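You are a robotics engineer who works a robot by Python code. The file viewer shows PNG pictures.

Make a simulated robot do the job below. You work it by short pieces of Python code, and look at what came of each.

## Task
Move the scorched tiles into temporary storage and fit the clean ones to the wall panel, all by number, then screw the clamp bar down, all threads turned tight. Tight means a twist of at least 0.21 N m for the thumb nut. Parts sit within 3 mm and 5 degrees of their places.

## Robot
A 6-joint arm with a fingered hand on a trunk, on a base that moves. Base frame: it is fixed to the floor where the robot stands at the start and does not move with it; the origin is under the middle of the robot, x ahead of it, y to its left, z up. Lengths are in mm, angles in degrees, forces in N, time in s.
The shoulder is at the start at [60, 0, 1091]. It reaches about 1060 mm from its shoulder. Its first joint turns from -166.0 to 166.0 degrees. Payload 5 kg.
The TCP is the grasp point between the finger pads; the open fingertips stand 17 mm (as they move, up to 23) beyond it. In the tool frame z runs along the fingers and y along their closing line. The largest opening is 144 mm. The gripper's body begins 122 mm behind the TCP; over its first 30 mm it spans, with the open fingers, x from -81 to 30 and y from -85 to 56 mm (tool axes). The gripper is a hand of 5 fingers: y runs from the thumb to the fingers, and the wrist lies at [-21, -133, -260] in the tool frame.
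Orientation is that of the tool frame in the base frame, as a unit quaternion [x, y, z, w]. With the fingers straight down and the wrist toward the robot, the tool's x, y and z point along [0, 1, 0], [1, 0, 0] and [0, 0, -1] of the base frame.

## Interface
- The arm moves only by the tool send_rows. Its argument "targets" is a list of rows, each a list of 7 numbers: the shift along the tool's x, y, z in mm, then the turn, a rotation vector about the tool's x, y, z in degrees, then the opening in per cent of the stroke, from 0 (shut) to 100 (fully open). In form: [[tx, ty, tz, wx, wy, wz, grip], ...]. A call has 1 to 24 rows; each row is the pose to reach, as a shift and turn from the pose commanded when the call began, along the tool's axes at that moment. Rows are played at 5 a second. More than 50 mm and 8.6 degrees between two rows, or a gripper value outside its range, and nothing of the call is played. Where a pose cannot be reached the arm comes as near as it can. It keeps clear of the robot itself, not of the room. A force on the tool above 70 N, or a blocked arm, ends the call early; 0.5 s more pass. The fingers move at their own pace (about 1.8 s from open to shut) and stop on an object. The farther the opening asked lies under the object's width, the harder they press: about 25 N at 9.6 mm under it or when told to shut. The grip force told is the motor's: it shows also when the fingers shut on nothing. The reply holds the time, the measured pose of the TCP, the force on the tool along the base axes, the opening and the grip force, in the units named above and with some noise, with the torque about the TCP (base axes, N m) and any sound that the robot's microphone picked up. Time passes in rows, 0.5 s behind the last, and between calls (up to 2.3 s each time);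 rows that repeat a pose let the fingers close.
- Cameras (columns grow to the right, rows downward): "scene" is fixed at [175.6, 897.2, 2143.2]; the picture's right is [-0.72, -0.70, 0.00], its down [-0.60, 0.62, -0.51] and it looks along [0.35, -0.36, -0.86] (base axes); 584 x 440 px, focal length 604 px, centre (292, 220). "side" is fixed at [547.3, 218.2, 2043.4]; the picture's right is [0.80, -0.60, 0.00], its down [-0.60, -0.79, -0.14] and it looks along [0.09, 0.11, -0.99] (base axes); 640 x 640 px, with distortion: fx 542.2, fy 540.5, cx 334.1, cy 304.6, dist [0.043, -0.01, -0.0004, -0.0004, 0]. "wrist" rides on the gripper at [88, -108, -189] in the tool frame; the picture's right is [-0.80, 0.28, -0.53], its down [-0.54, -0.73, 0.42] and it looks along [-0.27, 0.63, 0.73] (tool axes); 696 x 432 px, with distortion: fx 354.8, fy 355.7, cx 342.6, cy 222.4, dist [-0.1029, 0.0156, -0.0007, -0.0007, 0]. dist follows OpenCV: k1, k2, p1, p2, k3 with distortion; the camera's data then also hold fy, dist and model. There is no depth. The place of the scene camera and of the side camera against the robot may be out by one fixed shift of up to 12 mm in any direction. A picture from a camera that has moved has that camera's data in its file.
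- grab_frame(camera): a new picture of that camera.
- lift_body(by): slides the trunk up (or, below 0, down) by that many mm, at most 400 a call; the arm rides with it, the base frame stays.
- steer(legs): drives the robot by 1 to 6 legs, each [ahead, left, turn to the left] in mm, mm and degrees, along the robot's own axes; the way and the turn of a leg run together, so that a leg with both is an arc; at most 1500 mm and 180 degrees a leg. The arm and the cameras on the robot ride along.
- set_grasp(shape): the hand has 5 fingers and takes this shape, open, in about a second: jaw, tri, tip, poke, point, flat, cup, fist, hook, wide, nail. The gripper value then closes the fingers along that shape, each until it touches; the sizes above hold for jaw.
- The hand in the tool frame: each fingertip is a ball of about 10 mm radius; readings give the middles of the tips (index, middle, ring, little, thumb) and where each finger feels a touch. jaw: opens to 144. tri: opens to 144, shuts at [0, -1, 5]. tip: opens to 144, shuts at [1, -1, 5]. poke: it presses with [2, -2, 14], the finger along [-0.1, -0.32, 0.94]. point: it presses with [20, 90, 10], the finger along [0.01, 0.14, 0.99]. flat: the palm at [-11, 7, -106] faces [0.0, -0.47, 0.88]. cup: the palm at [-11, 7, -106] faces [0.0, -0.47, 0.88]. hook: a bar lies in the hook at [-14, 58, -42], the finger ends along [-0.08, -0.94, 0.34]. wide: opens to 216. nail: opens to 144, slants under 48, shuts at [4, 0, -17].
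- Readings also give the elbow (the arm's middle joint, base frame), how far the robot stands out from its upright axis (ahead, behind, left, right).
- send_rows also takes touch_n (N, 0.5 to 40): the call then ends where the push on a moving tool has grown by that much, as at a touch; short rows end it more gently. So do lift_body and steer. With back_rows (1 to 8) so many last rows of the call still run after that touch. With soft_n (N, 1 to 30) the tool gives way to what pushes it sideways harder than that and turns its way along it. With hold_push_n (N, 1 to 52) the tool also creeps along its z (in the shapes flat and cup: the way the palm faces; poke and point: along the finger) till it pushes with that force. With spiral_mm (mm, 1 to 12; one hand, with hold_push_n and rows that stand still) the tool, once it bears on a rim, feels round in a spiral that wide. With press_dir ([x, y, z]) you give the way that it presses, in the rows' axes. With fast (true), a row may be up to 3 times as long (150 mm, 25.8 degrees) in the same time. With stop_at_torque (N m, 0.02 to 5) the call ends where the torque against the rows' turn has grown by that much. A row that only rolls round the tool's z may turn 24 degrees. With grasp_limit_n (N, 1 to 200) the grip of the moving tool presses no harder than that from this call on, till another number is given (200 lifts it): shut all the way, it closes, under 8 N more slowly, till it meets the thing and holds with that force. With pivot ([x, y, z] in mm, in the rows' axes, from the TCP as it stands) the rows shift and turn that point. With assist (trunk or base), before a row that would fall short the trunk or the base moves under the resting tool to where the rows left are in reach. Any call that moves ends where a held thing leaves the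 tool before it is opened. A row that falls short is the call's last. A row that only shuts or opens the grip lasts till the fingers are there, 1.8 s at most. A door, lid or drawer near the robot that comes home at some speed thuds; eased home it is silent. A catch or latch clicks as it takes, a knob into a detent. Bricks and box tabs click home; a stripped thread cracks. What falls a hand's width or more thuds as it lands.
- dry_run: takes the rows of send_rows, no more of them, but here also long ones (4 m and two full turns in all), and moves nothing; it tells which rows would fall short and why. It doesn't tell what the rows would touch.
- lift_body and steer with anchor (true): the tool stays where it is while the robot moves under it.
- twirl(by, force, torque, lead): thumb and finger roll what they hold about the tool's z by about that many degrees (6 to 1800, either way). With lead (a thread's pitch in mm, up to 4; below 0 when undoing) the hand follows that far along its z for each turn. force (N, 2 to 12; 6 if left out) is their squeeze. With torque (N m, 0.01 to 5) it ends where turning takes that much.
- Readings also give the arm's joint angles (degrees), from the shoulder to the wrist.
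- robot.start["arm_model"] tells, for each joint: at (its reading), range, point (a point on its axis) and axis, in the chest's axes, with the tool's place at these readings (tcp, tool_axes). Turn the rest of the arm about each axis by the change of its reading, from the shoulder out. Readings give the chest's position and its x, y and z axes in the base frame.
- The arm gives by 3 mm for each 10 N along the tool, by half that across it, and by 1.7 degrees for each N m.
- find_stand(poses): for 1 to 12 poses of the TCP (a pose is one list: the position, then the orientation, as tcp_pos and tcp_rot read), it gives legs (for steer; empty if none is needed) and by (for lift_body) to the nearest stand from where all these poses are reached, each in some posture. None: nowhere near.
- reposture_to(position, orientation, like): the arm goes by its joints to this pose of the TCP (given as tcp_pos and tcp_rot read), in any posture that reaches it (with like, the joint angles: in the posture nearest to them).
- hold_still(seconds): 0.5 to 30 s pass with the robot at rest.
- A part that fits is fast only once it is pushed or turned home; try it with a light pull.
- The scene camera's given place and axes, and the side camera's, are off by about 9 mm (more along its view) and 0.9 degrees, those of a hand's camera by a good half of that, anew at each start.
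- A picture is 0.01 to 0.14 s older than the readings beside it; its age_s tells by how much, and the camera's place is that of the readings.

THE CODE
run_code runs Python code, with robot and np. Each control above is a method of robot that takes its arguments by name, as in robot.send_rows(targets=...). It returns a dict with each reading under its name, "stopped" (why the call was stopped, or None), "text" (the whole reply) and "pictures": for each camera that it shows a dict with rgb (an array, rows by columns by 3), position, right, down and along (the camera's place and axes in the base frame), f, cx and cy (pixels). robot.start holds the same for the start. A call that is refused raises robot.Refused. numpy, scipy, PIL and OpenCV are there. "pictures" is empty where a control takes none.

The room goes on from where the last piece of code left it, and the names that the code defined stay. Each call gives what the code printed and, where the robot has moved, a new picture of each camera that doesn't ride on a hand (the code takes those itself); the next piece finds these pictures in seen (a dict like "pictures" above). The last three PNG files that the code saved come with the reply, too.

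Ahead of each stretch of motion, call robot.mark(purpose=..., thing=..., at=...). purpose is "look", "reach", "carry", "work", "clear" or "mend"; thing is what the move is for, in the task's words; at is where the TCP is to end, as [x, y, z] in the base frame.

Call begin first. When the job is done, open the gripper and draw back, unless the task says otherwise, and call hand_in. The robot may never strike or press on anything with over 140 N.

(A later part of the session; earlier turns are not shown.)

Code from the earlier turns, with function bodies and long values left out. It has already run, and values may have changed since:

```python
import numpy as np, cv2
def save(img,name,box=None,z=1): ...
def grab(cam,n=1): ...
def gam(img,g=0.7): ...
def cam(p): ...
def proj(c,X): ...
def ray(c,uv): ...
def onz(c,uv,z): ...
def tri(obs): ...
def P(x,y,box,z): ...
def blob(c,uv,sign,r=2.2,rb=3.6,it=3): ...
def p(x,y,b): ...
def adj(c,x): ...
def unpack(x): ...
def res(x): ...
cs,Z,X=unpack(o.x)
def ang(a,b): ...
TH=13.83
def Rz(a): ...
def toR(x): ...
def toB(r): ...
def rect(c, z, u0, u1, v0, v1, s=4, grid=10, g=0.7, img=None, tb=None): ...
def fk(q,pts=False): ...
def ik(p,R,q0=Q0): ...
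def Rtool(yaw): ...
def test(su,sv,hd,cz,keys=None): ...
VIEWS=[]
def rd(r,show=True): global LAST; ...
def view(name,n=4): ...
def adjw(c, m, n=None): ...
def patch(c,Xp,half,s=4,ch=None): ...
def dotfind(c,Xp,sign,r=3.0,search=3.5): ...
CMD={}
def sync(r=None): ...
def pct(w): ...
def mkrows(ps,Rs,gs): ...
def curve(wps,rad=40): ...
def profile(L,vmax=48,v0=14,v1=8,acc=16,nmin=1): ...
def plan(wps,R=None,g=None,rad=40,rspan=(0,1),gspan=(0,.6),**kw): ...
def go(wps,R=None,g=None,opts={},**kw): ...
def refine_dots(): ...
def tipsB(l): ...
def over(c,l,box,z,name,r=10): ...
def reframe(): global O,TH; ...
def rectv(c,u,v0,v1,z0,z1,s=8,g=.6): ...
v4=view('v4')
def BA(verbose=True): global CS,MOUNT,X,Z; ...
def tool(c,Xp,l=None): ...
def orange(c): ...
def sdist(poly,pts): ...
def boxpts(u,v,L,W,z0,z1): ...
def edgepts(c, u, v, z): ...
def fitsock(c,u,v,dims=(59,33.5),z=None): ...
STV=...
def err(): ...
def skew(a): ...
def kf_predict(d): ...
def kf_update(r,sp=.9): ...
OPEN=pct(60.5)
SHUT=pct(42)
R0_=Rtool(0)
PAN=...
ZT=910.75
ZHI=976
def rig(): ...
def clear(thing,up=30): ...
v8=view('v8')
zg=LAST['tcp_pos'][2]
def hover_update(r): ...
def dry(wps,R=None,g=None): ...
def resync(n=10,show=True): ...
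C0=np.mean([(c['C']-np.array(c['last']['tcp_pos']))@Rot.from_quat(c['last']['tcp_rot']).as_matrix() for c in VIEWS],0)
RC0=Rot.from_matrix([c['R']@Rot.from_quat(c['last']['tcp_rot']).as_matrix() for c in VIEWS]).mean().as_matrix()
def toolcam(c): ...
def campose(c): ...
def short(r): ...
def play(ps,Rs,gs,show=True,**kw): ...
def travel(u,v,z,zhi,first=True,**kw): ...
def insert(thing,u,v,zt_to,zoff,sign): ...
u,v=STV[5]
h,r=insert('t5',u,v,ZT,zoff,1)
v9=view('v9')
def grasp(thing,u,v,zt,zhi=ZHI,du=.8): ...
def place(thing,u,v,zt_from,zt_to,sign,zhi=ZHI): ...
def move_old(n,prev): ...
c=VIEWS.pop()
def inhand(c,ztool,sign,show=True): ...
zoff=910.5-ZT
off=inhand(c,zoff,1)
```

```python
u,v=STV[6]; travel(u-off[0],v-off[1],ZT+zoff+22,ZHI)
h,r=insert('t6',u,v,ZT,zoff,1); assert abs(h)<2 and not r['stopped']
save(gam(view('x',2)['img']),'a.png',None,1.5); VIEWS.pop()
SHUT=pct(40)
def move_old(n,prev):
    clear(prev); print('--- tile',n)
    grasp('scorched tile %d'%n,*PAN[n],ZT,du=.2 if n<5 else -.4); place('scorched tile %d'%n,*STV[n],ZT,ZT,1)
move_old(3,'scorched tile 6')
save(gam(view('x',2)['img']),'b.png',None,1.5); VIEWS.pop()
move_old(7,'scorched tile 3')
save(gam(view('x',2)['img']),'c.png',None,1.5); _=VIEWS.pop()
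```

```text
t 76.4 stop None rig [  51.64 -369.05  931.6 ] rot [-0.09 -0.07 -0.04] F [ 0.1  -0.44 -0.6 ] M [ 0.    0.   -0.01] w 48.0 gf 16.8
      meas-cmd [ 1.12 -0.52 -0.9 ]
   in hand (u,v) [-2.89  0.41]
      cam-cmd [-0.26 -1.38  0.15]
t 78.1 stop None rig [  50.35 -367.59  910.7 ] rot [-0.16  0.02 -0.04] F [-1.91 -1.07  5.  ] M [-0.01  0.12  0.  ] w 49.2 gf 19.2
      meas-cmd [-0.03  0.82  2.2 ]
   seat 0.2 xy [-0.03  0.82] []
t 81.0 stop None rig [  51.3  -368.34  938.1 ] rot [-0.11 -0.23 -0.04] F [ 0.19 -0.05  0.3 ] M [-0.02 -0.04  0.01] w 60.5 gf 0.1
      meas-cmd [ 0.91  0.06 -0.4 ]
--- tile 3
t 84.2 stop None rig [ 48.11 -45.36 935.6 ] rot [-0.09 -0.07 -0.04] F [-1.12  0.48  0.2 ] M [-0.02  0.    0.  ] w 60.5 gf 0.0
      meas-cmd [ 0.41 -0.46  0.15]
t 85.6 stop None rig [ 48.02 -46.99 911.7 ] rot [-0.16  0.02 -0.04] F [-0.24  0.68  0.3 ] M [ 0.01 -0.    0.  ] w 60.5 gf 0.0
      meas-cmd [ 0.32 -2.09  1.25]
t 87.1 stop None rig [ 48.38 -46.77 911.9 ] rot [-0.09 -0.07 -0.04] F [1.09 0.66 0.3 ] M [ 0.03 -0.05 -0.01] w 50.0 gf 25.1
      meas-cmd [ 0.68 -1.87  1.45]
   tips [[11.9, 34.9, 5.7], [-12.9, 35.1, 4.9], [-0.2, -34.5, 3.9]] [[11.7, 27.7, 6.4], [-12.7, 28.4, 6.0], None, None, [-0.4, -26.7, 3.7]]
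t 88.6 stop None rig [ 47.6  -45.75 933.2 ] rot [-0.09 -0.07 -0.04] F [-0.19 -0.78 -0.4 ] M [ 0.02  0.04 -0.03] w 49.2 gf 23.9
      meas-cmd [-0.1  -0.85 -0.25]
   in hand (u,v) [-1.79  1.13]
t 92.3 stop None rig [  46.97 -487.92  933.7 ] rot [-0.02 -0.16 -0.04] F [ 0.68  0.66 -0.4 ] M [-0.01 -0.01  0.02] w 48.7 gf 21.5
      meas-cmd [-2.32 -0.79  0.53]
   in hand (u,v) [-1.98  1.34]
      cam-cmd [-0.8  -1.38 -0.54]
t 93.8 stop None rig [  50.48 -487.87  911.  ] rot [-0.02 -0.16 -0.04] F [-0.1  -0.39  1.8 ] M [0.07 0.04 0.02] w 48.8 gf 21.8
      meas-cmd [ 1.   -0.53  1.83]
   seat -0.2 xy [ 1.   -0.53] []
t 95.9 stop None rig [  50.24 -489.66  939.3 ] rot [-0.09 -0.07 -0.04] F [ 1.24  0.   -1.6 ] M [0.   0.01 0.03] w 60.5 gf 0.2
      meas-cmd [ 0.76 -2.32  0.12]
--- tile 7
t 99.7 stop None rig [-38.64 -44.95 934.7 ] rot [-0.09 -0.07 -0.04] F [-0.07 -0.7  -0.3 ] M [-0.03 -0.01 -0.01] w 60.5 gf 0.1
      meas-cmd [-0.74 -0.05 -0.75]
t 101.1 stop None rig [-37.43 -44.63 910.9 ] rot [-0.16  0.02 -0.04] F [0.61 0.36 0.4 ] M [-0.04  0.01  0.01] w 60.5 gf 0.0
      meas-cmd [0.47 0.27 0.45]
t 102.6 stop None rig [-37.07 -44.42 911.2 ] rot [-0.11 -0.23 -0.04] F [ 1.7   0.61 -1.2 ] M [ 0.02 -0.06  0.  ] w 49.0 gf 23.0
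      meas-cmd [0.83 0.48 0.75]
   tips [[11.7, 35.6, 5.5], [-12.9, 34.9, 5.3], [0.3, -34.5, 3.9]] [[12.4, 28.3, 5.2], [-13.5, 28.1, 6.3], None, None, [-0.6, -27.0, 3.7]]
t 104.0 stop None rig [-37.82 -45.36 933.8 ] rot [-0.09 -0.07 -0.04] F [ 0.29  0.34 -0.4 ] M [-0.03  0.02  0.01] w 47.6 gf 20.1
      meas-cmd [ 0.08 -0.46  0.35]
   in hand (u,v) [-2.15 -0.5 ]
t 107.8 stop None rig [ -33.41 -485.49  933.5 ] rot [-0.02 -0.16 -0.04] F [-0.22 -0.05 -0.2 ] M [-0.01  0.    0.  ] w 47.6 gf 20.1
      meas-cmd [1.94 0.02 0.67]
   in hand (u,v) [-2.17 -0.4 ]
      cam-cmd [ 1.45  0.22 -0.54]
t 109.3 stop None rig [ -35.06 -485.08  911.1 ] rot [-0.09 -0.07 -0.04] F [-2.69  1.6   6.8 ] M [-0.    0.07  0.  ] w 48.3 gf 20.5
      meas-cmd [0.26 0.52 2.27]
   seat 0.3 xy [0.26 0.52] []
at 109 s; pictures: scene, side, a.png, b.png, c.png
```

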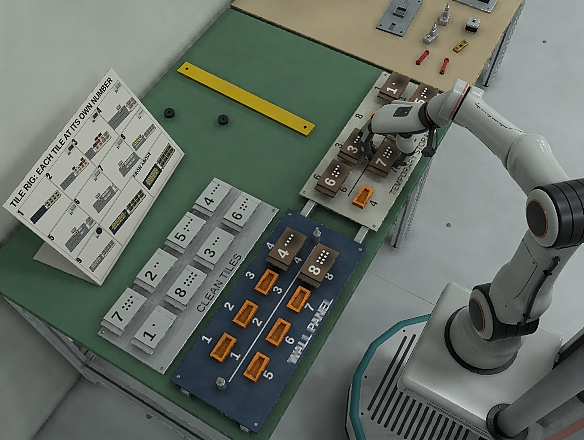

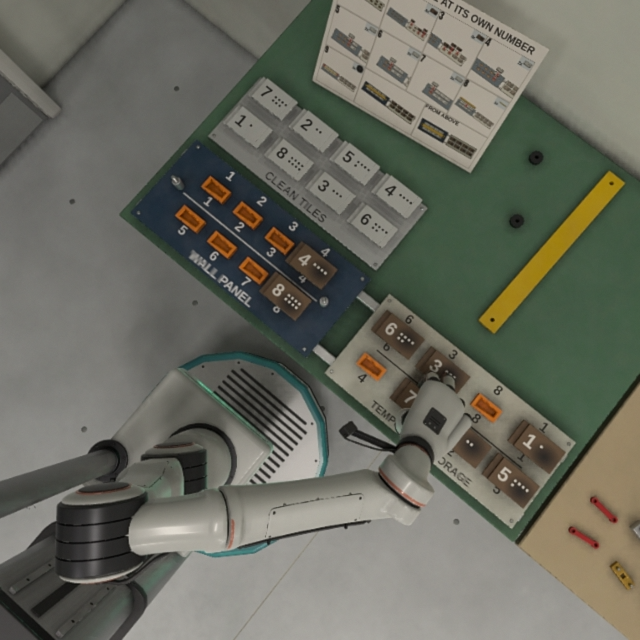

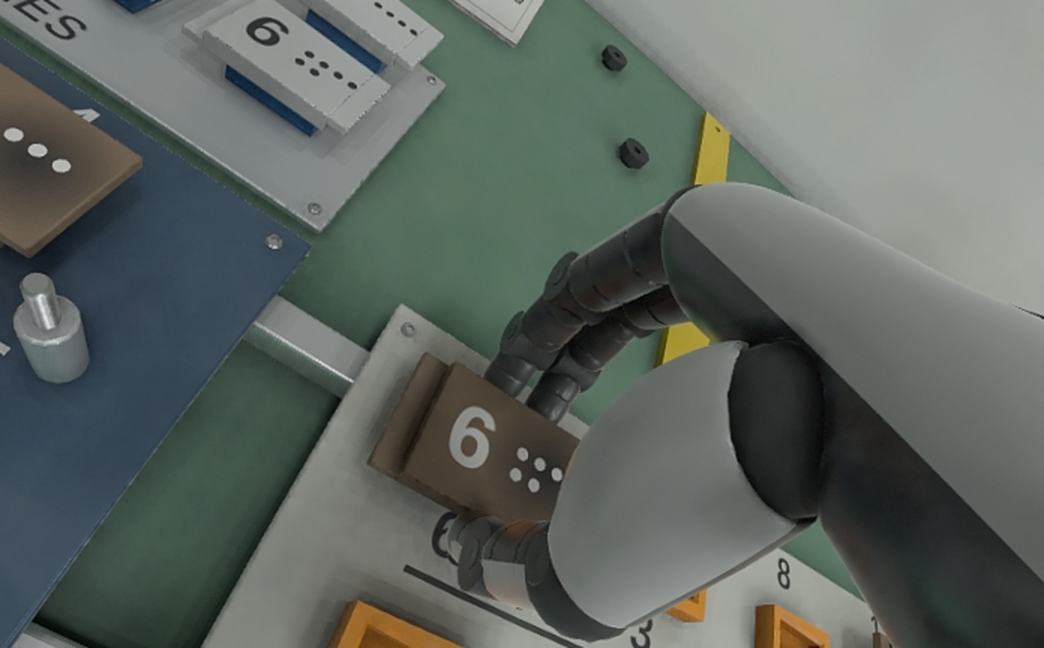

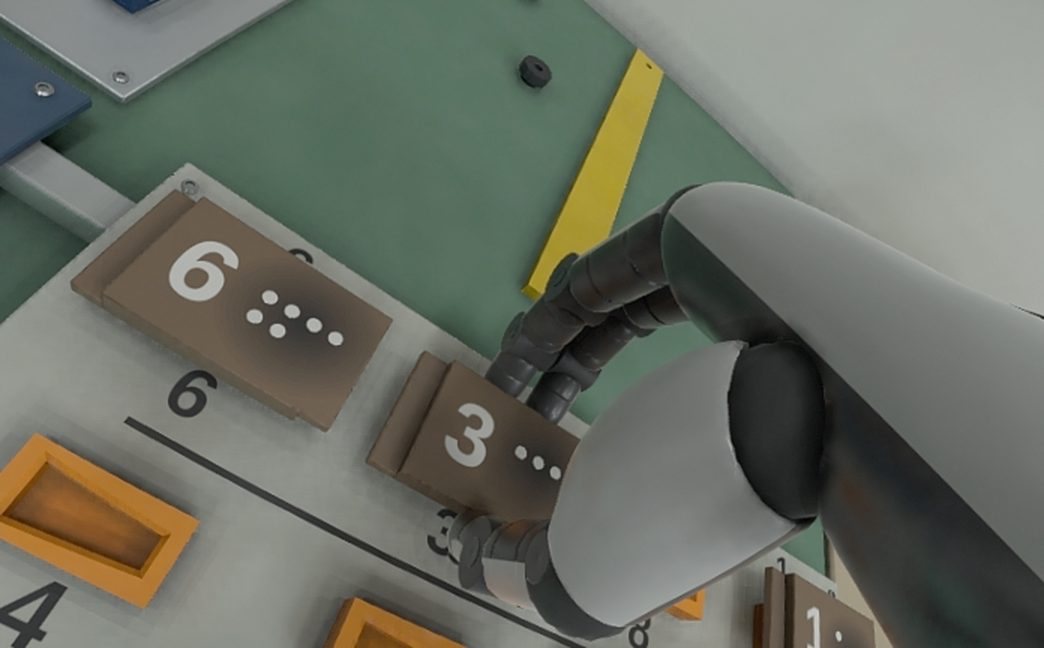

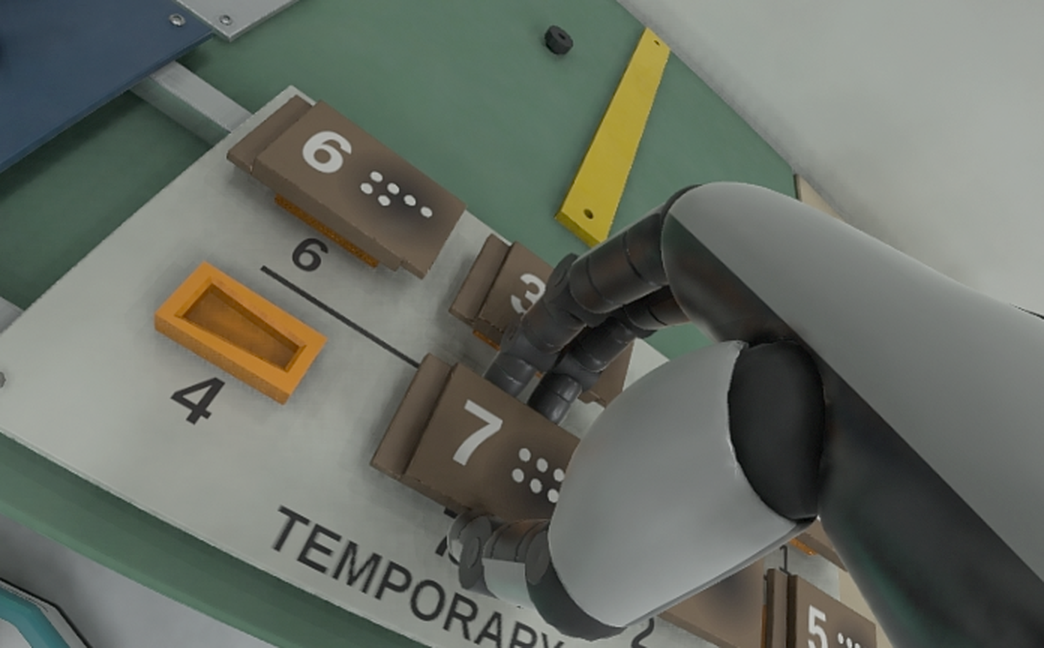

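```python
def clear(thing,up=30):
    a=CMD['p'].copy()
    if -45<rig()[0]<-25: a=a+Rz(TH)@np.array([-1.5,0,0])
    robot.mark(purpose='clear',thing=thing,at=(a+[0,0,up]).tolist())
    dz=[1,6,17,up]
    return play([a+[0,0,z] for z in dz],[CMD['R']]*len(dz),[OPEN]*len(dz))
def move_old(n,prev):
    clear(prev); print('--- tile',n)
    grasp('scorched tile %d'%n,*PAN[n],ZT,du=0 if n<5 else -.8); place('scorched tile %d'%n,*STV[n],ZT,ZT,1)
move_old(4,'scorched tile 7')
save(gam(view('s4',3)['img']),'a.png',None,1.5)
move_old(8,'scorched tile 4')
save(gam(view('s8',3)['img']),'b.png',None,1.5)
```

```text
t 110.6 stop None rig [ -35.67 -485.03  937.3 ] rot [-0.02 -0.16 -0.04] F [0.07 0.29 0.5 ] M [-0.01 -0.01 -0.02] w 60.8 gf 0.2
      meas-cmd [ 1.16  0.57 -1.53]
--- tile 4
t 113.9 stop None rig [  46.49 -134.09  935.6 ] rot [-0.09 -0.07 -0.04] F [ 0.15 -0.24 -0.1 ] M [-0.01 -0.01  0.03] w 60.9 gf 0.0
      meas-cmd [-1.01  0.71  0.15]
t 115.3 stop None rig [  48.24 -135.34  910.1 ] rot [-0.16  0.02 -0.04] F [ 0.56 -0.24  0.3 ] M [-0.04 -0.    0.03] w 60.9 gf 0.2
      meas-cmd [ 0.74 -0.54 -0.35]
t 116.8 stop None rig [  48.36 -135.27  910.3 ] rot [-0.09 -0.07 -0.04] F [0.34 0.12 0.9 ] M [-0.    0.03  0.  ] w 49.4 gf 24.2
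      meas-cmd [ 0.86 -0.47 -0.15]
   tips [[11.9, 35.5, 5.0], [-12.1, 36.0, 5.0], [0.1, -35.2, 4.3]] [[11.8, 27.5, 6.3], [-11.9, 28.5, 5.7], None, None, [-0.5, -27.2, 4.3]]
t 118.3 stop None rig [  48.53 -134.59  933.8 ] rot [-0.09 -0.07 -0.04] F [ 0.61  0.36 -0.8 ] M [-0.   -0.02  0.03] w 48.3 gf 20.9
      meas-cmd [1.03 0.21 0.35]
   in hand (u,v) [-1.76 -0.57]
t 120.6 stop None rig [ -37.18 -368.23  933.4 ] rot [-0.02 -0.16 -0.04] F [ 0.39  0.73 -0.6 ] M [-0.04  0.03 -0.01] w 48.3 gf 20.7
      meas-cmd [-1.43 -0.79  1.02]
   in hand (u,v) [-1.84 -0.6 ]
      cam-cmd [ 0.   -1.28  1.34]
t 122.1 stop None rig [ -36.01 -368.51  910.3 ] rot [-0.13 -0.39 -0.13] F [-2.26  0.04  3.6 ] M [-0.01 -0.17 -0.01] w 48.4 gf 20.7
      meas-cmd [-0.36 -1.12  1.92]
   seat -0.1 xy [-0.36 -1.12] []
t 124.1 stop None rig [ -37.86 -368.47  938.  ] rot [-0.09 -0.07  0.03] F [ 0.07  0.29 -0.5 ] M [ 0.02 -0.01 -0.04] w 59.8 gf 0.1
      meas-cmd [-0.7  -1.07 -0.38]
--- tile 8
t 126.5 stop None rig [ -38.1  -134.52  936.6 ] rot [-0.25 -0.05  0.03] F [ 0.41  0.83 -0.3 ] M [-0.01 -0.01 -0.01] w 59.8 gf 0.0
      meas-cmd [0.2  0.28 1.15]
t 128.0 stop None rig [ -37.89 -134.06  910.6 ] rot [-0.09 -0.07  0.03] F [-0.82 -0.    0.1 ] M [0.01 0.03 0.  ] w 59.8 gf 0.0
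      meas-cmd [0.41 0.74 0.15]
t 129.5 stop None rig [ -37.35 -133.98  910.5 ] rot [-0.02 -0.16  0.03] F [ 2.57 -0.43  0.6 ] M [ 0.04 -0.07  0.01] w 49.2 gf 23.4
      meas-cmd [0.95 0.82 0.05]
   tips [[11.9, 35.0, 5.6], [-13.0, 36.5, 5.2], [0.8, -35.9, 3.7]] [[12.6, 27.8, 6.0], [-13.3, 28.0, 6.0], None, None, [0.4, -27.1, 3.7]]
t 130.8 stop None rig [ -37.35 -135.22  934.5 ] rot [-0.09 -0.07  0.03] F [-0.39 -0.73 -0.5 ] M [-0.01 -0.04 -0.03] w 48.5 gf 21.4
      meas-cmd [ 0.95 -0.42  1.05]
   in hand (u,v) [-2.01  0.05]
t 134.6 stop None rig [  49.54 -603.34  933.  ] rot [-0.21  0.27  0.12] F [-0.49  0.53 -0.5 ] M [-0.01 -0.01 -0.04] w 48.6 gf 21.7
      meas-cmd [0.03 0.71 0.52]
   in hand (u,v) [-1.93  0.13]
      cam-cmd [ 0.03  0.55 -0.51]
t 136.2 stop None rig [  48.83 -603.27  910.2 ] rot [-0.21  0.27  0.12] F [ 1.65 -2.06  2.  ] M [-0.    0.03 -0.02] w 48.3 gf 22.0
      meas-cmd [-0.6   0.86  1.73]
   seat -0.3 xy [-0.6   0.86] []
at 136 s; pictures: scene, side, a.png, b.png
```

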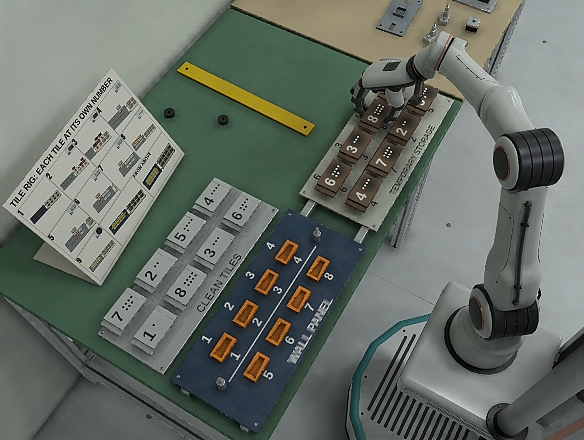

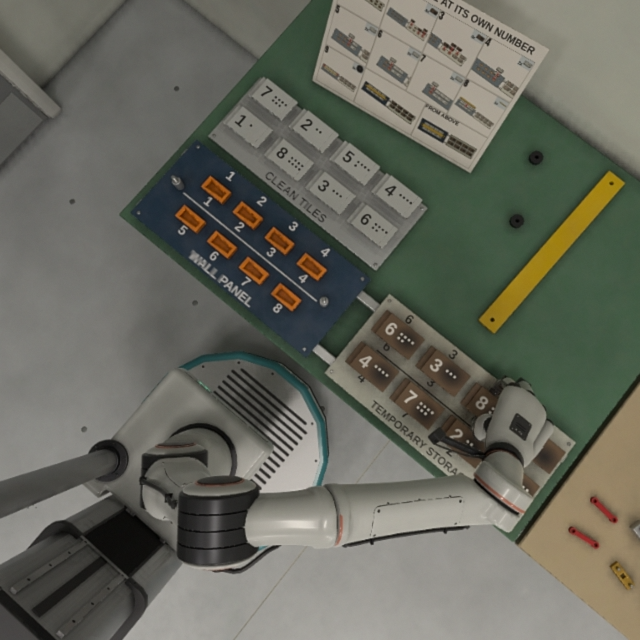

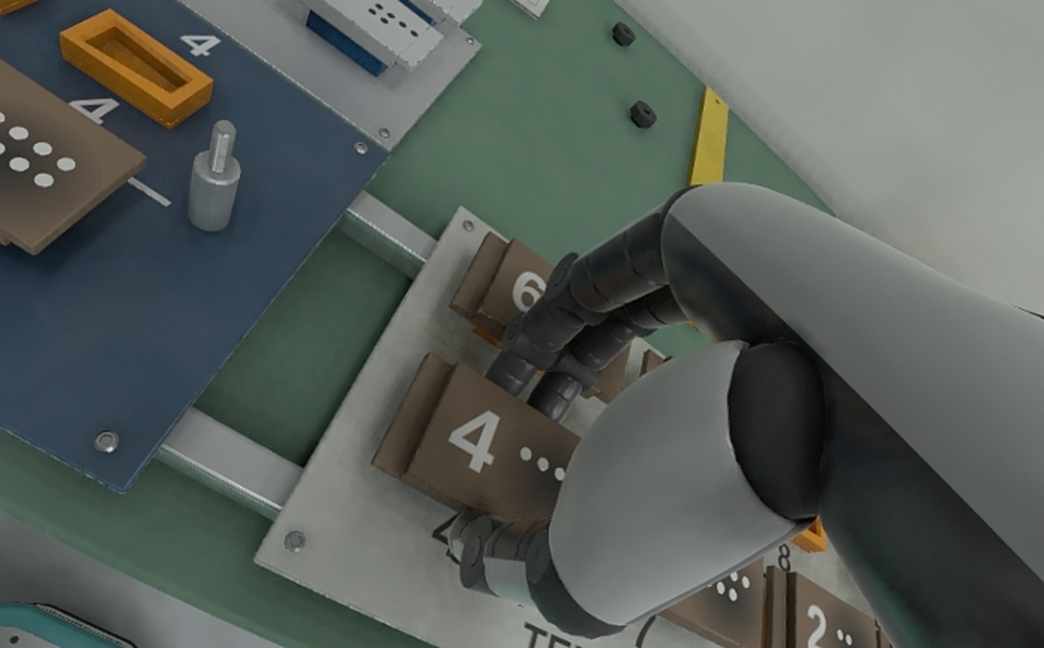

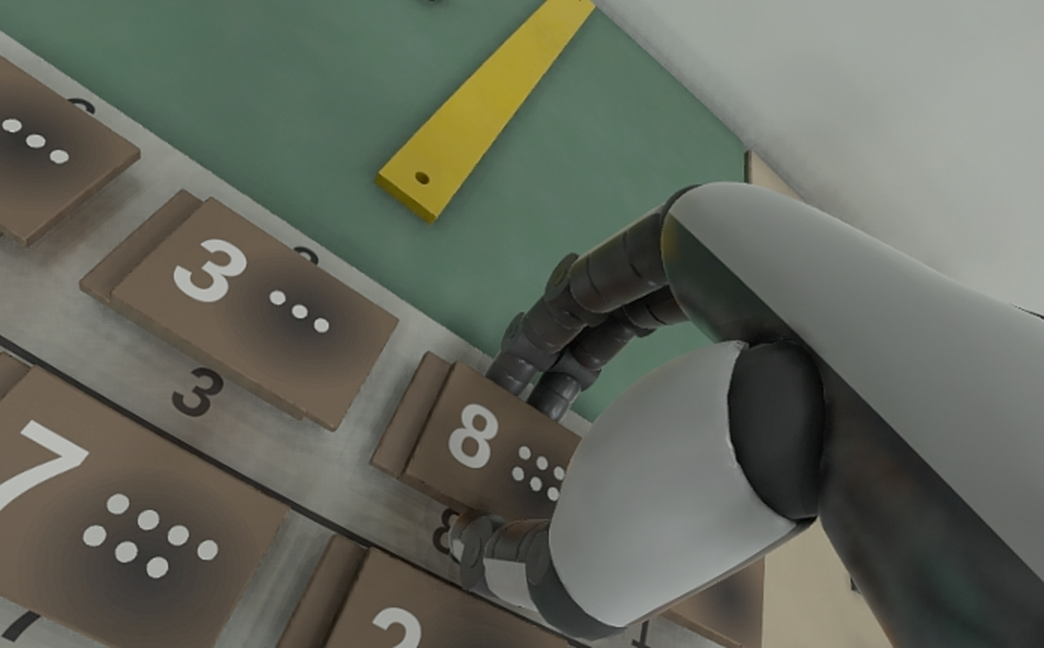

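```python
for n in ['c1','c2a','c3a','c4a','c7d','c6d']: print(n,toR(X[n]))
CL={7:(287.4,176.9),2:(287.4,59),5:(287.4,-59),4:(287.4,-176.9),1:(202.4,176.9),8:(202.4,59),3:(202.4,-59),6:(202.4,-176.9)}
ZC=890.8
def move_new(n,prev):
    clear(prev); print('--- clean',n)
    grasp('clean tile %d'%n,*CL[n],ZC,zhi=960,du=.3 if CL[n][0]>250 else -.8); place('clean tile %d'%n,*PAN[n],ZC,ZT,-1,zhi=964)
move_new(4,'scorched tile 8')
save(gam(view('p4',3)['img']),'a.png',None,1.5)
```

```text
c1 [207.73 170.89 890.89]
c2a [292.74  52.79 890.89]
c3a [207.47 -65.03 890.89]
c4a [ 292.49 -182.89  890.89]
c7d [292.66 142.35 890.89]
c6d [ 207.4  -211.51  890.89]
t 137.6 stop None rig [  47.4  -603.63  939.8 ] rot [-0.12  0.34  0.19] F [-0.02  0.32 -1.1 ] M [-0.01 -0.07  0.04] w 59.9 gf 0.0
      meas-cmd [-2.03  0.5   1.32]
--- clean 4
t 141.5 stop None rig [ 286.36 -176.83  916.4 ] rot [0.09 0.07 0.03] F [ 0.51 -0.02 -0.2 ] M [ 0.01 -0.   -0.01] w 59.9 gf 0.1
      meas-cmd [-1.34  0.07  0.9 ]
t 142.9 stop None rig [ 287.4 -177.6  889.4] rot [0.18 0.14 0.03] F [-0.34  0.29 -0.5 ] M [ 0.02  0.01 -0.04] w 59.9 gf 0.0
      meas-cmd [-0.3 -0.7 -1.1]
t 144.4 stop None rig [ 287.91 -177.63  889.7 ] rot [ 0.16 -0.02  0.03] F [ 2.69  0.47 -0.4 ] M [-0.   -0.05 -0.02] w 48.9 gf 23.2
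      meas-cmd [ 0.21 -0.73 -0.8 ]
   tips [[11.7, 34.8, 5.8], [-11.6, 35.3, 6.4], [0.2, -35.7, 4.0]] [[12.9, 27.3, 5.7], [-11.9, 28.0, 7.3], None, None, [0.2, -26.9, 4.2]]
t 145.8 stop None rig [ 287.04 -176.59  912.7 ] rot [ 0.09  0.07 -0.13] F [-0.65 -0.15 -0.4 ] M [ 0.02  0.03 -0.01] w 48.1 gf 19.4
      meas-cmd [-0.66  0.31 -0.8 ]
   in hand (u,v) [-2.45  0.18]
t 148.1 stop None rig [  49.04 -135.85  932.6 ] rot [ 0.16 -0.02 -0.13] F [-0.15 -0.17 -1.2 ] M [-0.01 -0.02  0.  ] w 48.1 gf 20.4
      meas-cmd [-0.91 -0.87  0.55]
   in hand (u,v) [-2.36 -0.05]
      cam-cmd [-0.43 -0.09 -0.75]
t 149.7 stop None rig [  50.06 -135.07  909.6 ] rot [ 0.09  0.07 -0.13] F [-1.45 -0.46  3.4 ] M [-0.01  0.08  0.  ] w 48.4 gf 20.4
      meas-cmd [ 0.2  -0.33  1.55]
   seat -0.5 xy [ 0.2  -0.33] []
at 150 s; pictures: scene, side, a.png
```

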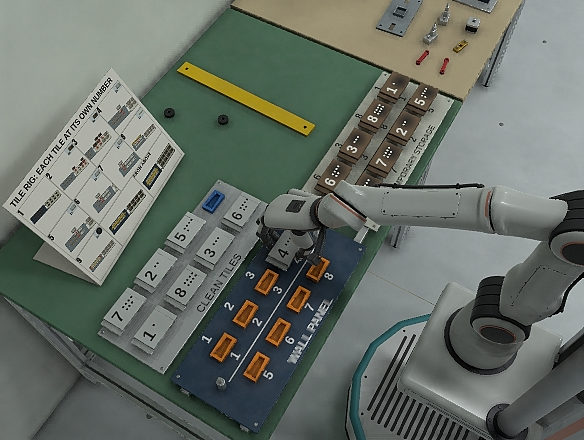

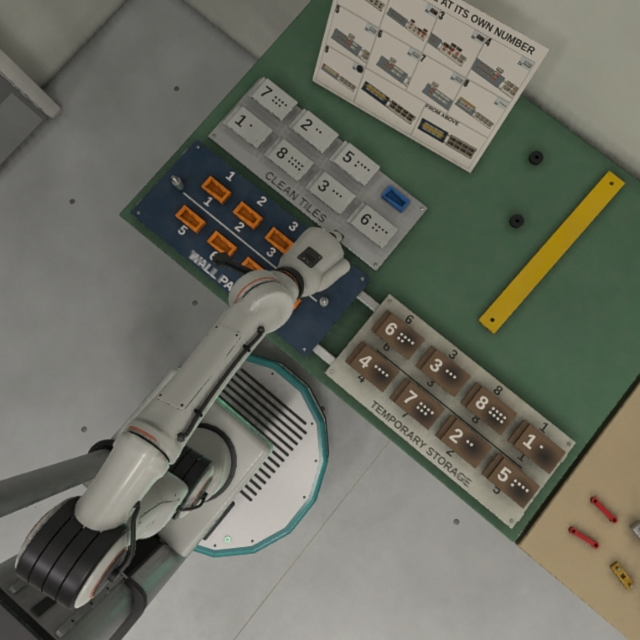

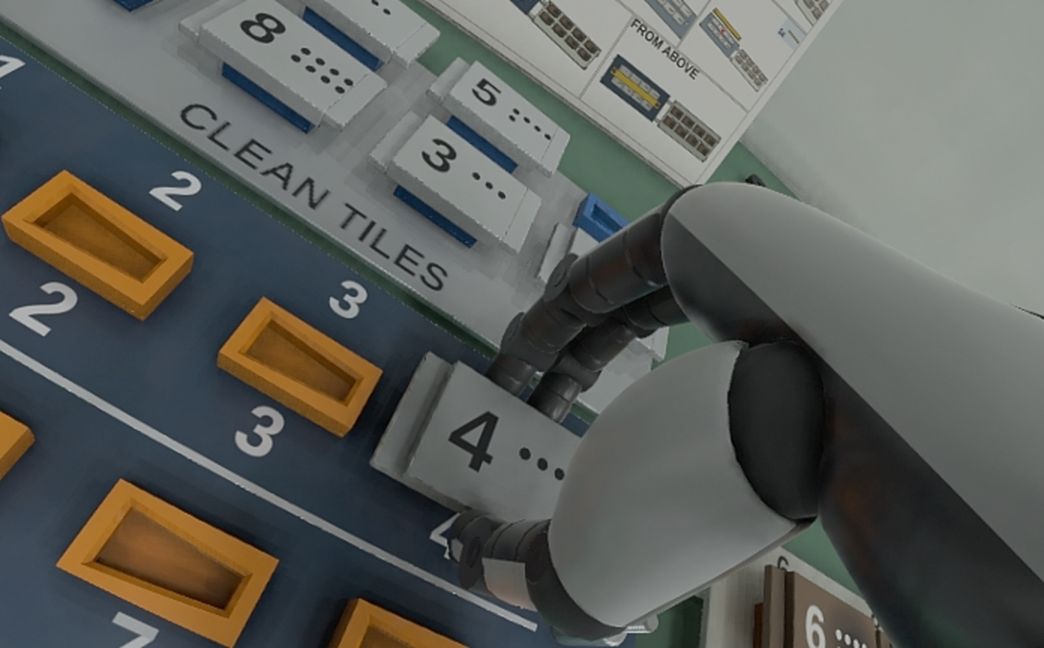

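```python
PAN={k:(u-.4,v) for k,(u,v) in PAN.items()}
move_new(8,'clean tile 4')
save(gam(view('p8',3)['img']),'a.png',None,1.5)
move_new(3,'clean tile 8')
save(gam(view('p3',3)['img']),'b.png',None,1.5)
move_new(7,'clean tile 3')
save(gam(view('p7',3)['img']),'c.png',None,1.5)
```

```text
t 151.5 stop None rig [  50.13 -135.61  938.2 ] rot [0.09 0.07 0.03] F [-0.15 -0.17 -0.4 ] M [ 0.08  0.04 -0.03] w 60.3 gf 0.1
      meas-cmd [ 0.27 -0.86  0.15]
--- clean 8
t 154.5 stop None rig [202.07  60.57 916.7 ] rot [0.09 0.07 0.03] F [0.34 0.12 0.1 ] M [0.01 0.01 0.02] w 60.3 gf 0.1
      meas-cmd [0.47 1.57 1.2 ]
t 155.9 stop None rig [201.49  59.06 892.7 ] rot [ 0.09  0.07 -0.13] F [ 0.02 -0.32 -0.1 ] M [ 0.   -0.04  0.01] w 60.5 gf 0.0
      meas-cmd [-0.11  0.06  2.2 ]
t 157.4 stop None rig [201.8   59.09 892.5 ] rot [ 0.16 -0.02 -0.13] F [ 1.99 -0.29  0.1 ] M [ 0.05 -0.09 -0.05] w 50.0 gf 24.6
      meas-cmd [0.2  0.09 2.  ]
   tips [[12.8, 35.9, 6.1], [-12.4, 36.1, 4.6], [-0.2, -33.4, 4.5]] [[12.8, 28.2, 5.7], [-12.6, 29.4, 5.7], None, None, [-0.1, -25.1, 3.9]]
t 159.1 stop None rig [202.07  60.16 913.1 ] rot [ 0.18  0.14 -0.13] F [ 0.1  -0.85 -0.2 ] M [ 0.02 -0.    0.03] w 49.6 gf 24.3
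      meas-cmd [ 0.47  1.16 -0.4 ]
   in hand (u,v) [-1.48 -0.63]
t 162.1 stop None rig [ -37.84 -132.22  934.4 ] rot [0.09 0.07 0.03] F [ 0.56  0.17 -1.1 ] M [ 0.    0.01 -0.01] w 49.5 gf 24.4
      meas-cmd [-1.42  1.96  0.95]
   in hand (u,v) [-1.46 -0.78]
      cam-cmd [-0.51  0.5   0.33]
t 163.6 stop None rig [ -36.72 -134.76  912.1 ] rot [ 0.16 -0.02 -0.13] F [-1.57 -1.36  2.8 ] M [ 0.01  0.05 -0.05] w 49.5 gf 24.3
      meas-cmd [-0.29 -0.74  2.65]
   seat 0.6 xy [-0.29 -0.74] []
t 164.9 stop None rig [ -39.15 -134.57  940.4 ] rot [ 0.16 -0.02 -0.13] F [0.14 0.99 0.9 ] M [ 0.02  0.04 -0.04] w 59.8 gf 0.0
      meas-cmd [-1.21 -0.55  0.95]
--- clean 3
t 167.2 stop None rig [203.04 -58.78 915.9 ] rot [0.18 0.14 0.03] F [ 0.15 -0.65  0.2 ] M [ 0.    0.01 -0.03] w 60.3 gf 0.0
      meas-cmd [1.44 0.22 0.4 ]
t 168.5 stop None rig [201.46 -57.67 891.1 ] rot [0.02 0.16 0.03] F [-1.55  0.39  1.7 ] M [-0.02 -0.15 -0.01] w 59.9 gf 0.2
      meas-cmd [-0.14  1.33  0.6 ]
t 170.1 stop None rig [202.19 -59.29 890.3 ] rot [ 0.02  0.16 -0.13] F [ 2.35  0.76 -0.4 ] M [-0.02 -0.07 -0.08] w 49.7 gf 24.6
      meas-cmd [ 0.59 -0.29 -0.2 ]
   tips [[13.8, 35.3, 6.0], [-12.3, 34.9, 5.0], [0.2, -35.2, 4.3]] [[12.3, 27.8, 5.7], [-11.6, 27.7, 5.0], None, None, [-0.1, -26.8, 3.9]]
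t 172.3 stop None rig [201.98 -59.34 913.3 ] rot [0.02 0.16 0.03] F [-0.53 -0.07 -0.6 ] M [ 0.02  0.01 -0.02] w 49.3 gf 23.5
      meas-cmd [ 0.38 -0.34 -0.2 ]
   in hand (u,v) [-2.23 -0.61]
t 174.8 stop None rig [ 50.17 -45.36 933.4 ] rot [0.02 0.16 0.03] F [ 0.78  0.63 -1.3 ] M [-0.01  0.01  0.01] w 49.3 gf 23.2
      meas-cmd [ 0.84 -1.07  1.05]
   in hand (u,v) [-2.21 -0.59]
      cam-cmd [ 0.72 -0.4  -0.05]
t 176.4 stop None rig [ 49.66 -44.51 910.  ] rot [ 0.02  0.16 -0.04] F [-0.49  0.12  0.8 ] M [ 0.   -0.02  0.  ] w 49.2 gf 22.8
      meas-cmd [ 0.35 -0.2   1.65]
   seat -0.4 xy [ 0.35 -0.2 ] []
t 177.6 stop None rig [ 47.63 -45.24 938.9 ] rot [0.   0.   0.03] F [-0.05 -0.19 -0.6 ] M [0.01 0.01 0.02] w 60.5 gf 0.0
      meas-cmd [-1.69 -0.93  0.55]
--- clean 7
t 180.9 stop None rig [288.97 176.14 916.6 ] rot [-0.07  0.09  0.03] F [ 0.44 -1.14 -0.3 ] M [-0.01  0.   -0.01] w 61.2 gf 0.1
      meas-cmd [ 1.27 -0.76  1.1 ]
t 182.3 stop None rig [287.51 176.5  894.  ] rot [-0.07  0.09  0.03] F [-0.07  0.95 -0.3 ] M [-0.04  0.01 -0.05] w 61.2 gf 0.1
      meas-cmd [-0.19 -0.4   3.5 ]
t 183.6 stop None rig [287.7  176.45 893.9 ] rot [0.   0.   0.03] F [ 1.67  0.1  -0.7 ] M [-0.01 -0.03 -0.05] w 51.3 gf 25.5
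      meas-cmd [ 0.   -0.45  3.4 ]
   tips [[13.4, 34.4, 4.2], [-12.2, 36.5, 5.1], [0.6, -34.6, 3.3]] [[12.5, 28.1, 5.6], [-12.1, 27.0, 4.7], None, None, [-0.3, -26.6, 3.1]]
t 185.1 stop None rig [286.9  176.96 914.  ] rot [0.   0.   0.03] F [-0.27  0.99 -1.2 ] M [-0.01  0.01  0.01] w 51.3 gf 25.1
      meas-cmd [-0.8   0.06  0.5 ]
   in hand (u,v) [-1.87  0.16]
t 188.6 stop None rig [-36.05 -46.52 934.1 ] rot [-0.03  0.41  0.03] F [-0.12  1.16 -0.7 ] M [0.   0.02 0.02] w 51.2 gf 24.5
      meas-cmd [-0.02 -1.47 -0.05]
   in hand (u,v) [-1.73  0.03]
      cam-cmd [ 0.62 -2.08  0.43]
t 190.1 stop None rig [-37.04 -45.56 912.4 ] rot [-0.03  0.41  0.03] F [-1.72  0.12  4.5 ] M [0.03 0.09 0.02] w 51.2 gf 24.6
      meas-cmd [-0.87 -0.63  2.25]
   seat 0.2 xy [-0.87 -0.63] []
at 190 s; pictures: scene, side, a.png, b.png, c.png
```

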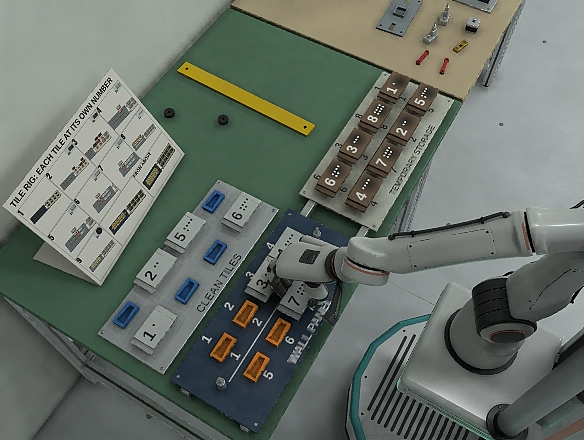

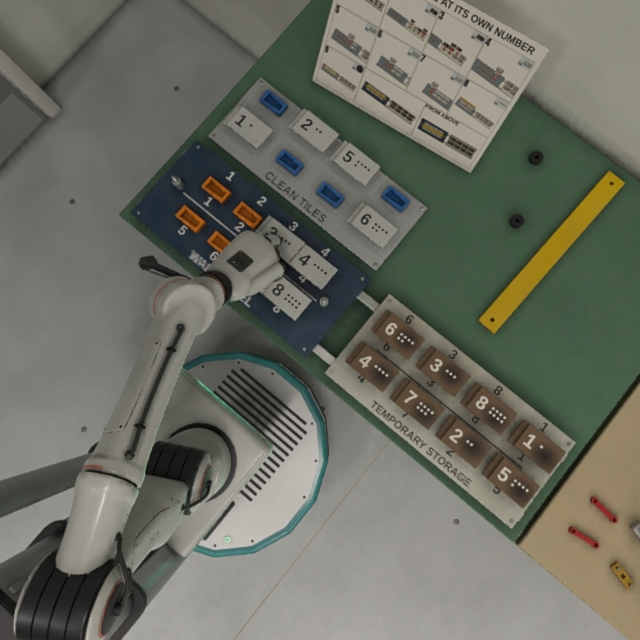

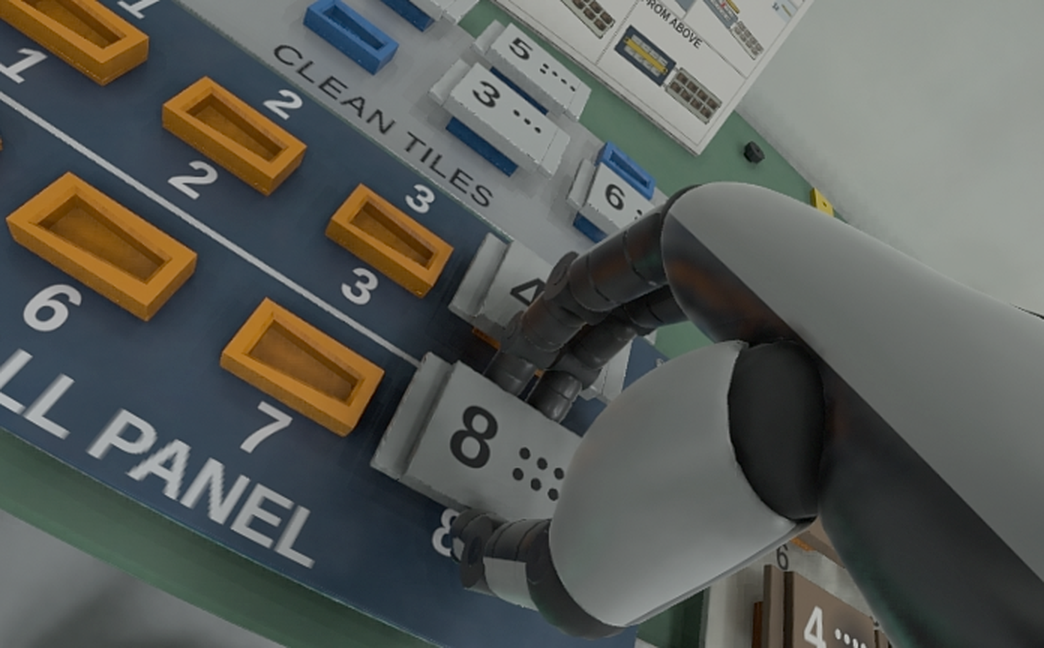

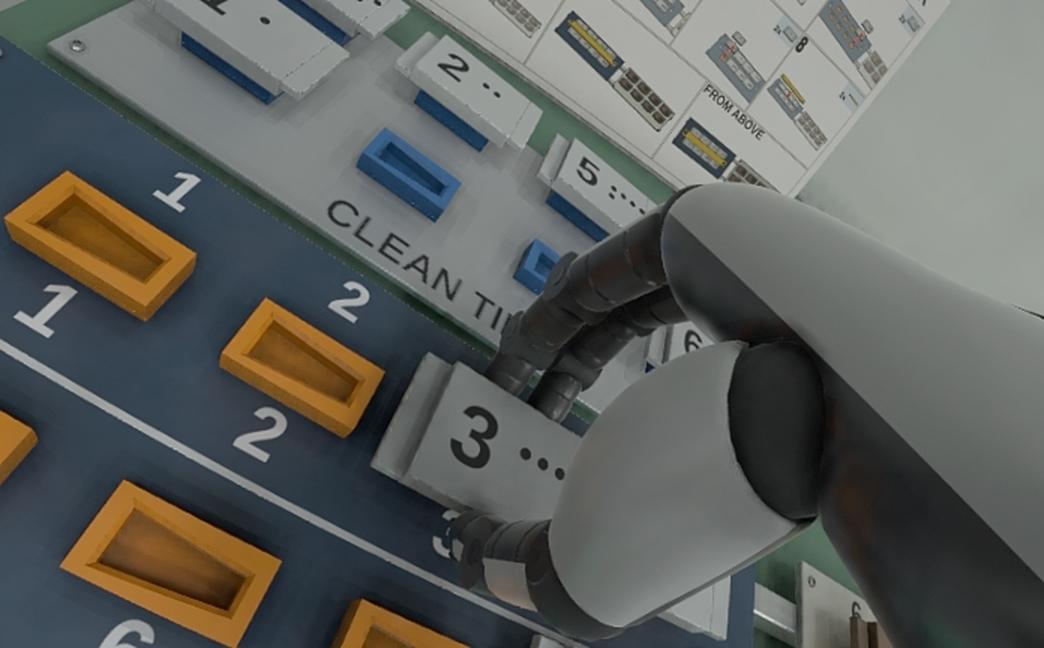

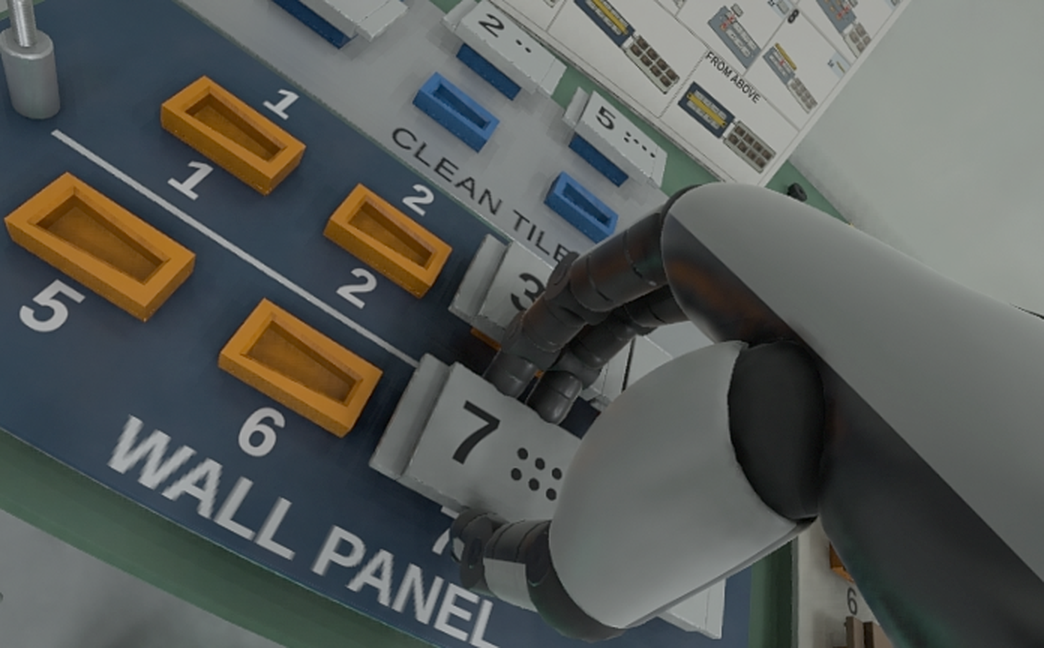

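```python
def move_new(n,prev):
    clear(prev); print('--- clean',n)
    grasp('clean tile %d'%n,*CL[n],ZC-.7,zhi=960,du=-.4); place('clean tile %d'%n,*PAN[n],ZC,ZT,-1,zhi=964)
move_new(2,'clean tile 7'); view('p2',3)
move_new(6,'clean tile 2')
save(gam(view('p6',3)['img']),'a.png',None,1.5)
move_new(1,'clean tile 6')
save(gam(view('p1',3)['img']),'b.png',None,1.5)
move_new(5,'clean tile 1')
save(gam(view('p5',3)['img']),'c.png',None,1.5)
```

```text
t 191.4 stop None rig [-37.24 -43.86 939.4 ] rot [-0.12  0.34  0.12] F [0.53 0.49 0.4 ] M [0.01 0.02 0.01] w 61.4 gf 0.1
      meas-cmd [ 0.44  1.07 -0.75]
--- clean 2
t 194.7 stop None rig [285.91  60.88 915.3 ] rot [-0.03  0.41  0.03] F [ 0.36 -0.61 -0.1 ] M [-0.    0.02  0.  ] w 62.0 gf 0.0
      meas-cmd [-1.09  1.88  0.5 ]
t 196.1 stop None rig [287.24  60.03 888.8 ] rot [-0.03  0.41  0.03] F [ 0.63  0.87 -0.2 ] M [-0.01 -0.01  0.02] w 62.0 gf 0.0
      meas-cmd [ 0.24  1.03 -1.  ]
t 197.4 stop None rig [287.54  59.96 889.3 ] rot [-0.12  0.34  0.03] F [ 1.63 -0.09  1.5 ] M [ 0.    0.   -0.04] w 50.2 gf 25.0
      meas-cmd [ 0.54  0.96 -0.5 ]
   tips [[12.9, 35.6, 5.1], [-11.6, 35.6, 5.5], [0.1, -34.1, 4.0]] [[13.1, 29.3, 5.4], [-11.8, 28.8, 4.5], None, None, [0.7, -26.6, 4.1]]
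t 198.8 stop None rig [286.11  59.59 911.6 ] rot [-0.03  0.41  0.03] F [ 0.19  0.36 -0.4 ] M [-0.02 -0.03 -0.02] w 49.7 gf 24.7
      meas-cmd [-0.89  0.59 -1.2 ]
   in hand (u,v) [-1.52 -0.82]
t 200.9 stop None rig [ 47.3   46.02 932.1 ] rot [-0.07  0.09  0.03] F [-0.56 -1.   -0.5 ] M [-0.02 -0.    0.03] w 49.6 gf 24.2
      meas-cmd [-1.32  0.3   0.6 ]
   in hand (u,v) [-1.5 -0.8]
      cam-cmd [-0.81 -0.97 -0.19]
t 202.4 stop None rig [ 47.64  45.73 909.8 ] rot [ 0.07 -0.09  0.03] F [-0.07  0.12  1.9 ] M [-0.01  0.01 -0.02] w 49.6 gf 24.4
      meas-cmd [-0.96  0.03  2.3 ]
   seat 0.3 xy [-0.96  0.03] []
t 203.7 stop None rig [ 46.41  45.32 938.5 ] rot [-0.02 -0.16  0.03] F [ 0.39 -0.92 -0.1 ] M [-0.02  0.04 -0.01] w 60.2 gf 0.1
      meas-cmd [-2.2  -0.38  1.  ]
--- clean 6
t 206.2 stop None rig [ 202.85 -177.43  912.4 ] rot [ 0.07 -0.09  0.03] F [ 0.51 -0.44  0.3 ] M [-0.02 -0.    0.01] w 60.1 gf 0.1
      meas-cmd [ 0.85 -0.53 -2.4 ]
t 207.6 stop None rig [ 202.61 -176.75  889.1 ] rot [ 0.07 -0.09  0.03] F [-0.44 -0.92  1.  ] M [ 0.01 -0.01  0.  ] w 60.1 gf 0.0
      meas-cmd [ 0.61  0.15 -0.7 ]
t 209.1 stop None rig [ 203.07 -176.97  889.1 ] rot [ 0.05 -0.25 -0.13] F [ 3.25  1.05 -0.7 ] M [ 0.03 -0.05 -0.07] w 49.6 gf 23.8
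      meas-cmd [ 1.07 -0.07 -0.7 ]
   tips [[13.4, 35.3, 5.8], [-11.6, 34.7, 4.8], [0.2, -34.8, 4.2]] [[12.9, 28.1, 6.2], [-12.1, 28.4, 6.1], None, None, [0.1, -27.3, 3.8]]
t 210.6 stop None rig [ 202.76 -176.99  913.  ] rot [ 0.07 -0.09  0.03] F [ 0.03 -0.73 -0.7 ] M [0.02 0.03 0.  ] w 49.6 gf 24.2
      meas-cmd [ 0.76 -0.09  0.2 ]
   in hand (u,v) [-2.35  0.03]
t 213.2 stop None rig [-35.76  43.87 931.8 ] rot [-0.02 -0.16  0.03] F [ 0.73  0.03 -1.8 ] M [-0.01  0.    0.  ] w 49.6 gf 23.1
      meas-cmd [-0.21 -1.    0.4 ]
   in hand (u,v) [-2.4   0.16]
      cam-cmd [-0.47 -1.04  0.8 ]
t 214.7 stop None rig [-35.06  45.03 909.  ] rot [-0.02 -0.16 -0.13] F [-1.53 -0.75  1.7 ] M [-0.02 -0.14 -0.07] w 49.4 gf 23.1
      meas-cmd [0.44 0.3  1.6 ]
   seat -0.4 xy [0.44 0.3 ] []
t 216.7 stop None rig [-35.84  44.4  936.5 ] rot [-0.02 -0.16  0.03] F [-0.53 -0.07 -0.1 ] M [-0.01  0.01  0.04] w 60.5 gf 0.0
      meas-cmd [ 1.17 -0.33 -0.9 ]
--- clean 1
t 219.9 stop None rig [201.43 176.33 915.4 ] rot [-0.02 -0.16  0.03] F [ 0.31  0.44 -0.1 ] M [-0.   -0.02 -0.03] w 61.2 gf 0.1
      meas-cmd [-0.57 -0.57  0.6 ]
t 221.3 stop None rig [202.33 178.27 889.7 ] rot [-0.02 -0.16  0.03] F [-0.15  0.24  0.7 ] M [ 0.01 -0.01  0.04] w 61.2 gf 0.0
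      meas-cmd [ 0.33  1.37 -0.1 ]
t 222.6 stop None rig [202.35 178.37 889.8 ] rot [-0.02 -0.16  0.03] F [ 0.82  0.83 -0.1 ] M [-0.01 -0.03 -0.02] w 51.1 gf 25.1
      meas-cmd [0.35 1.47 0.  ]
   tips [[12.0, 36.2, 4.9], [-11.9, 35.8, 4.5], [-0.6, -35.2, 3.6]] [[12.6, 29.1, 4.4], [-12.3, 27.6, 5.4], None, None, [-0.9, -26.8, 3.1]]
t 224.0 stop None rig [200.66 176.94 914.2 ] rot [-0.02 -0.16  0.03] F [ 0.07 -0.53  0.9 ] M [-0.   -0.02  0.03] w 51.1 gf 25.2
      meas-cmd [-1.34  0.04  1.4 ]
   in hand (u,v) [-1.28 -0.12]
t 226.2 stop None rig [ 47.3  134.01 932.8 ] rot [-0.09 -0.07  0.03] F [ 0.78 -0.19 -0.6 ] M [-0.04 -0.01  0.  ] w 51.1 gf 24.8
      meas-cmd [-1.08 -0.91  1.05]
   in hand (u,v) [-1.29 -0.09]
      cam-cmd [-1.18 -1.02  0.53]
t 227.7 stop None rig [ 46.86 134.33 909.7 ] rot [-0.07  0.09  0.12] F [ 0.34 -0.29 -1.1 ] M [ 0.03 -0.01 -0.03] w 51.1 gf 25.4
      meas-cmd [-1.52 -0.56  1.95]
   seat -0.0 xy [-1.52 -0.56] []
t 228.9 stop None rig [ 48.68 134.19 937.7 ] rot [-0.09 -0.07  0.03] F [ 0.41  0.41 -0.4 ] M [-0.02 -0.   -0.02] w 60.1 gf 0.1
      meas-cmd [ 0.3  -0.7  -0.05]
--- clean 5
t 231.3 stop None rig [286.91 -60.02 915.5 ] rot [-0.14  0.18 -0.13] F [ 0.15 -0.24  0.2 ] M [ 0.01 -0.02 -0.01] w 61.0 gf 0.0
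      meas-cmd [-0.09 -1.02  0.7 ]
t 232.8 stop None rig [286.91 -58.79 890.2 ] rot [-0.14  0.18 -0.13] F [ 0.87 -0.22  0.1 ] M [-0.04  0.01  0.  ] w 61.0 gf 0.0
      meas-cmd [-0.09  0.21  0.4 ]
t 234.1 stop None rig [286.72 -59.97 889.6 ] rot [-0.14  0.18 -0.13] F [0.12 0.49 0.  ] M [ 0.01 -0.02 -0.02] w 50.8 gf 24.3
      meas-cmd [-0.28 -0.97 -0.2 ]
   tips [[11.8, 36.2, 5.5], [-11.3, 37.0, 4.9], [0.0, -35.3, 3.9]] [[12.4, 27.8, 4.7], [-12.9, 28.4, 4.5], None, None, [-0.5, -27.4, 2.3]]
t 235.5 stop None rig [286.67 -58.52 911.8 ] rot [-0.14  0.18 -0.13] F [ 0.1   0.39 -0.9 ] M [ 0.    0.   -0.02] w 50.5 gf 24.6
      meas-cmd [-0.33  0.48 -1.  ]
   in hand (u,v) [-1.89  0.84]
t 239.0 stop None rig [-36.76 133.65 934.  ] rot [-0.14  0.18 -0.13] F [-1.09  0.17 -0.8 ] M [-0.01 -0.01  0.  ] w 50.2 gf 25.3
      meas-cmd [-0.75 -0.3   2.35]
   in hand (u,v) [-1.92  1.04]
      cam-cmd [ 0.07 -0.54  1.95]
t 240.5 stop None rig [-36.74 132.93 909.5 ] rot [-0.09 -0.07  0.12] F [-0.9   0.12  3.6 ] M [-0.04 -0.01 -0.03] w 50.2 gf 24.7
      meas-cmd [-0.76 -0.83  1.85]
   seat -0.2 xy [-0.76 -0.83] []
at 241 s; pictures: scene, side, a.png, b.png, c.png
```

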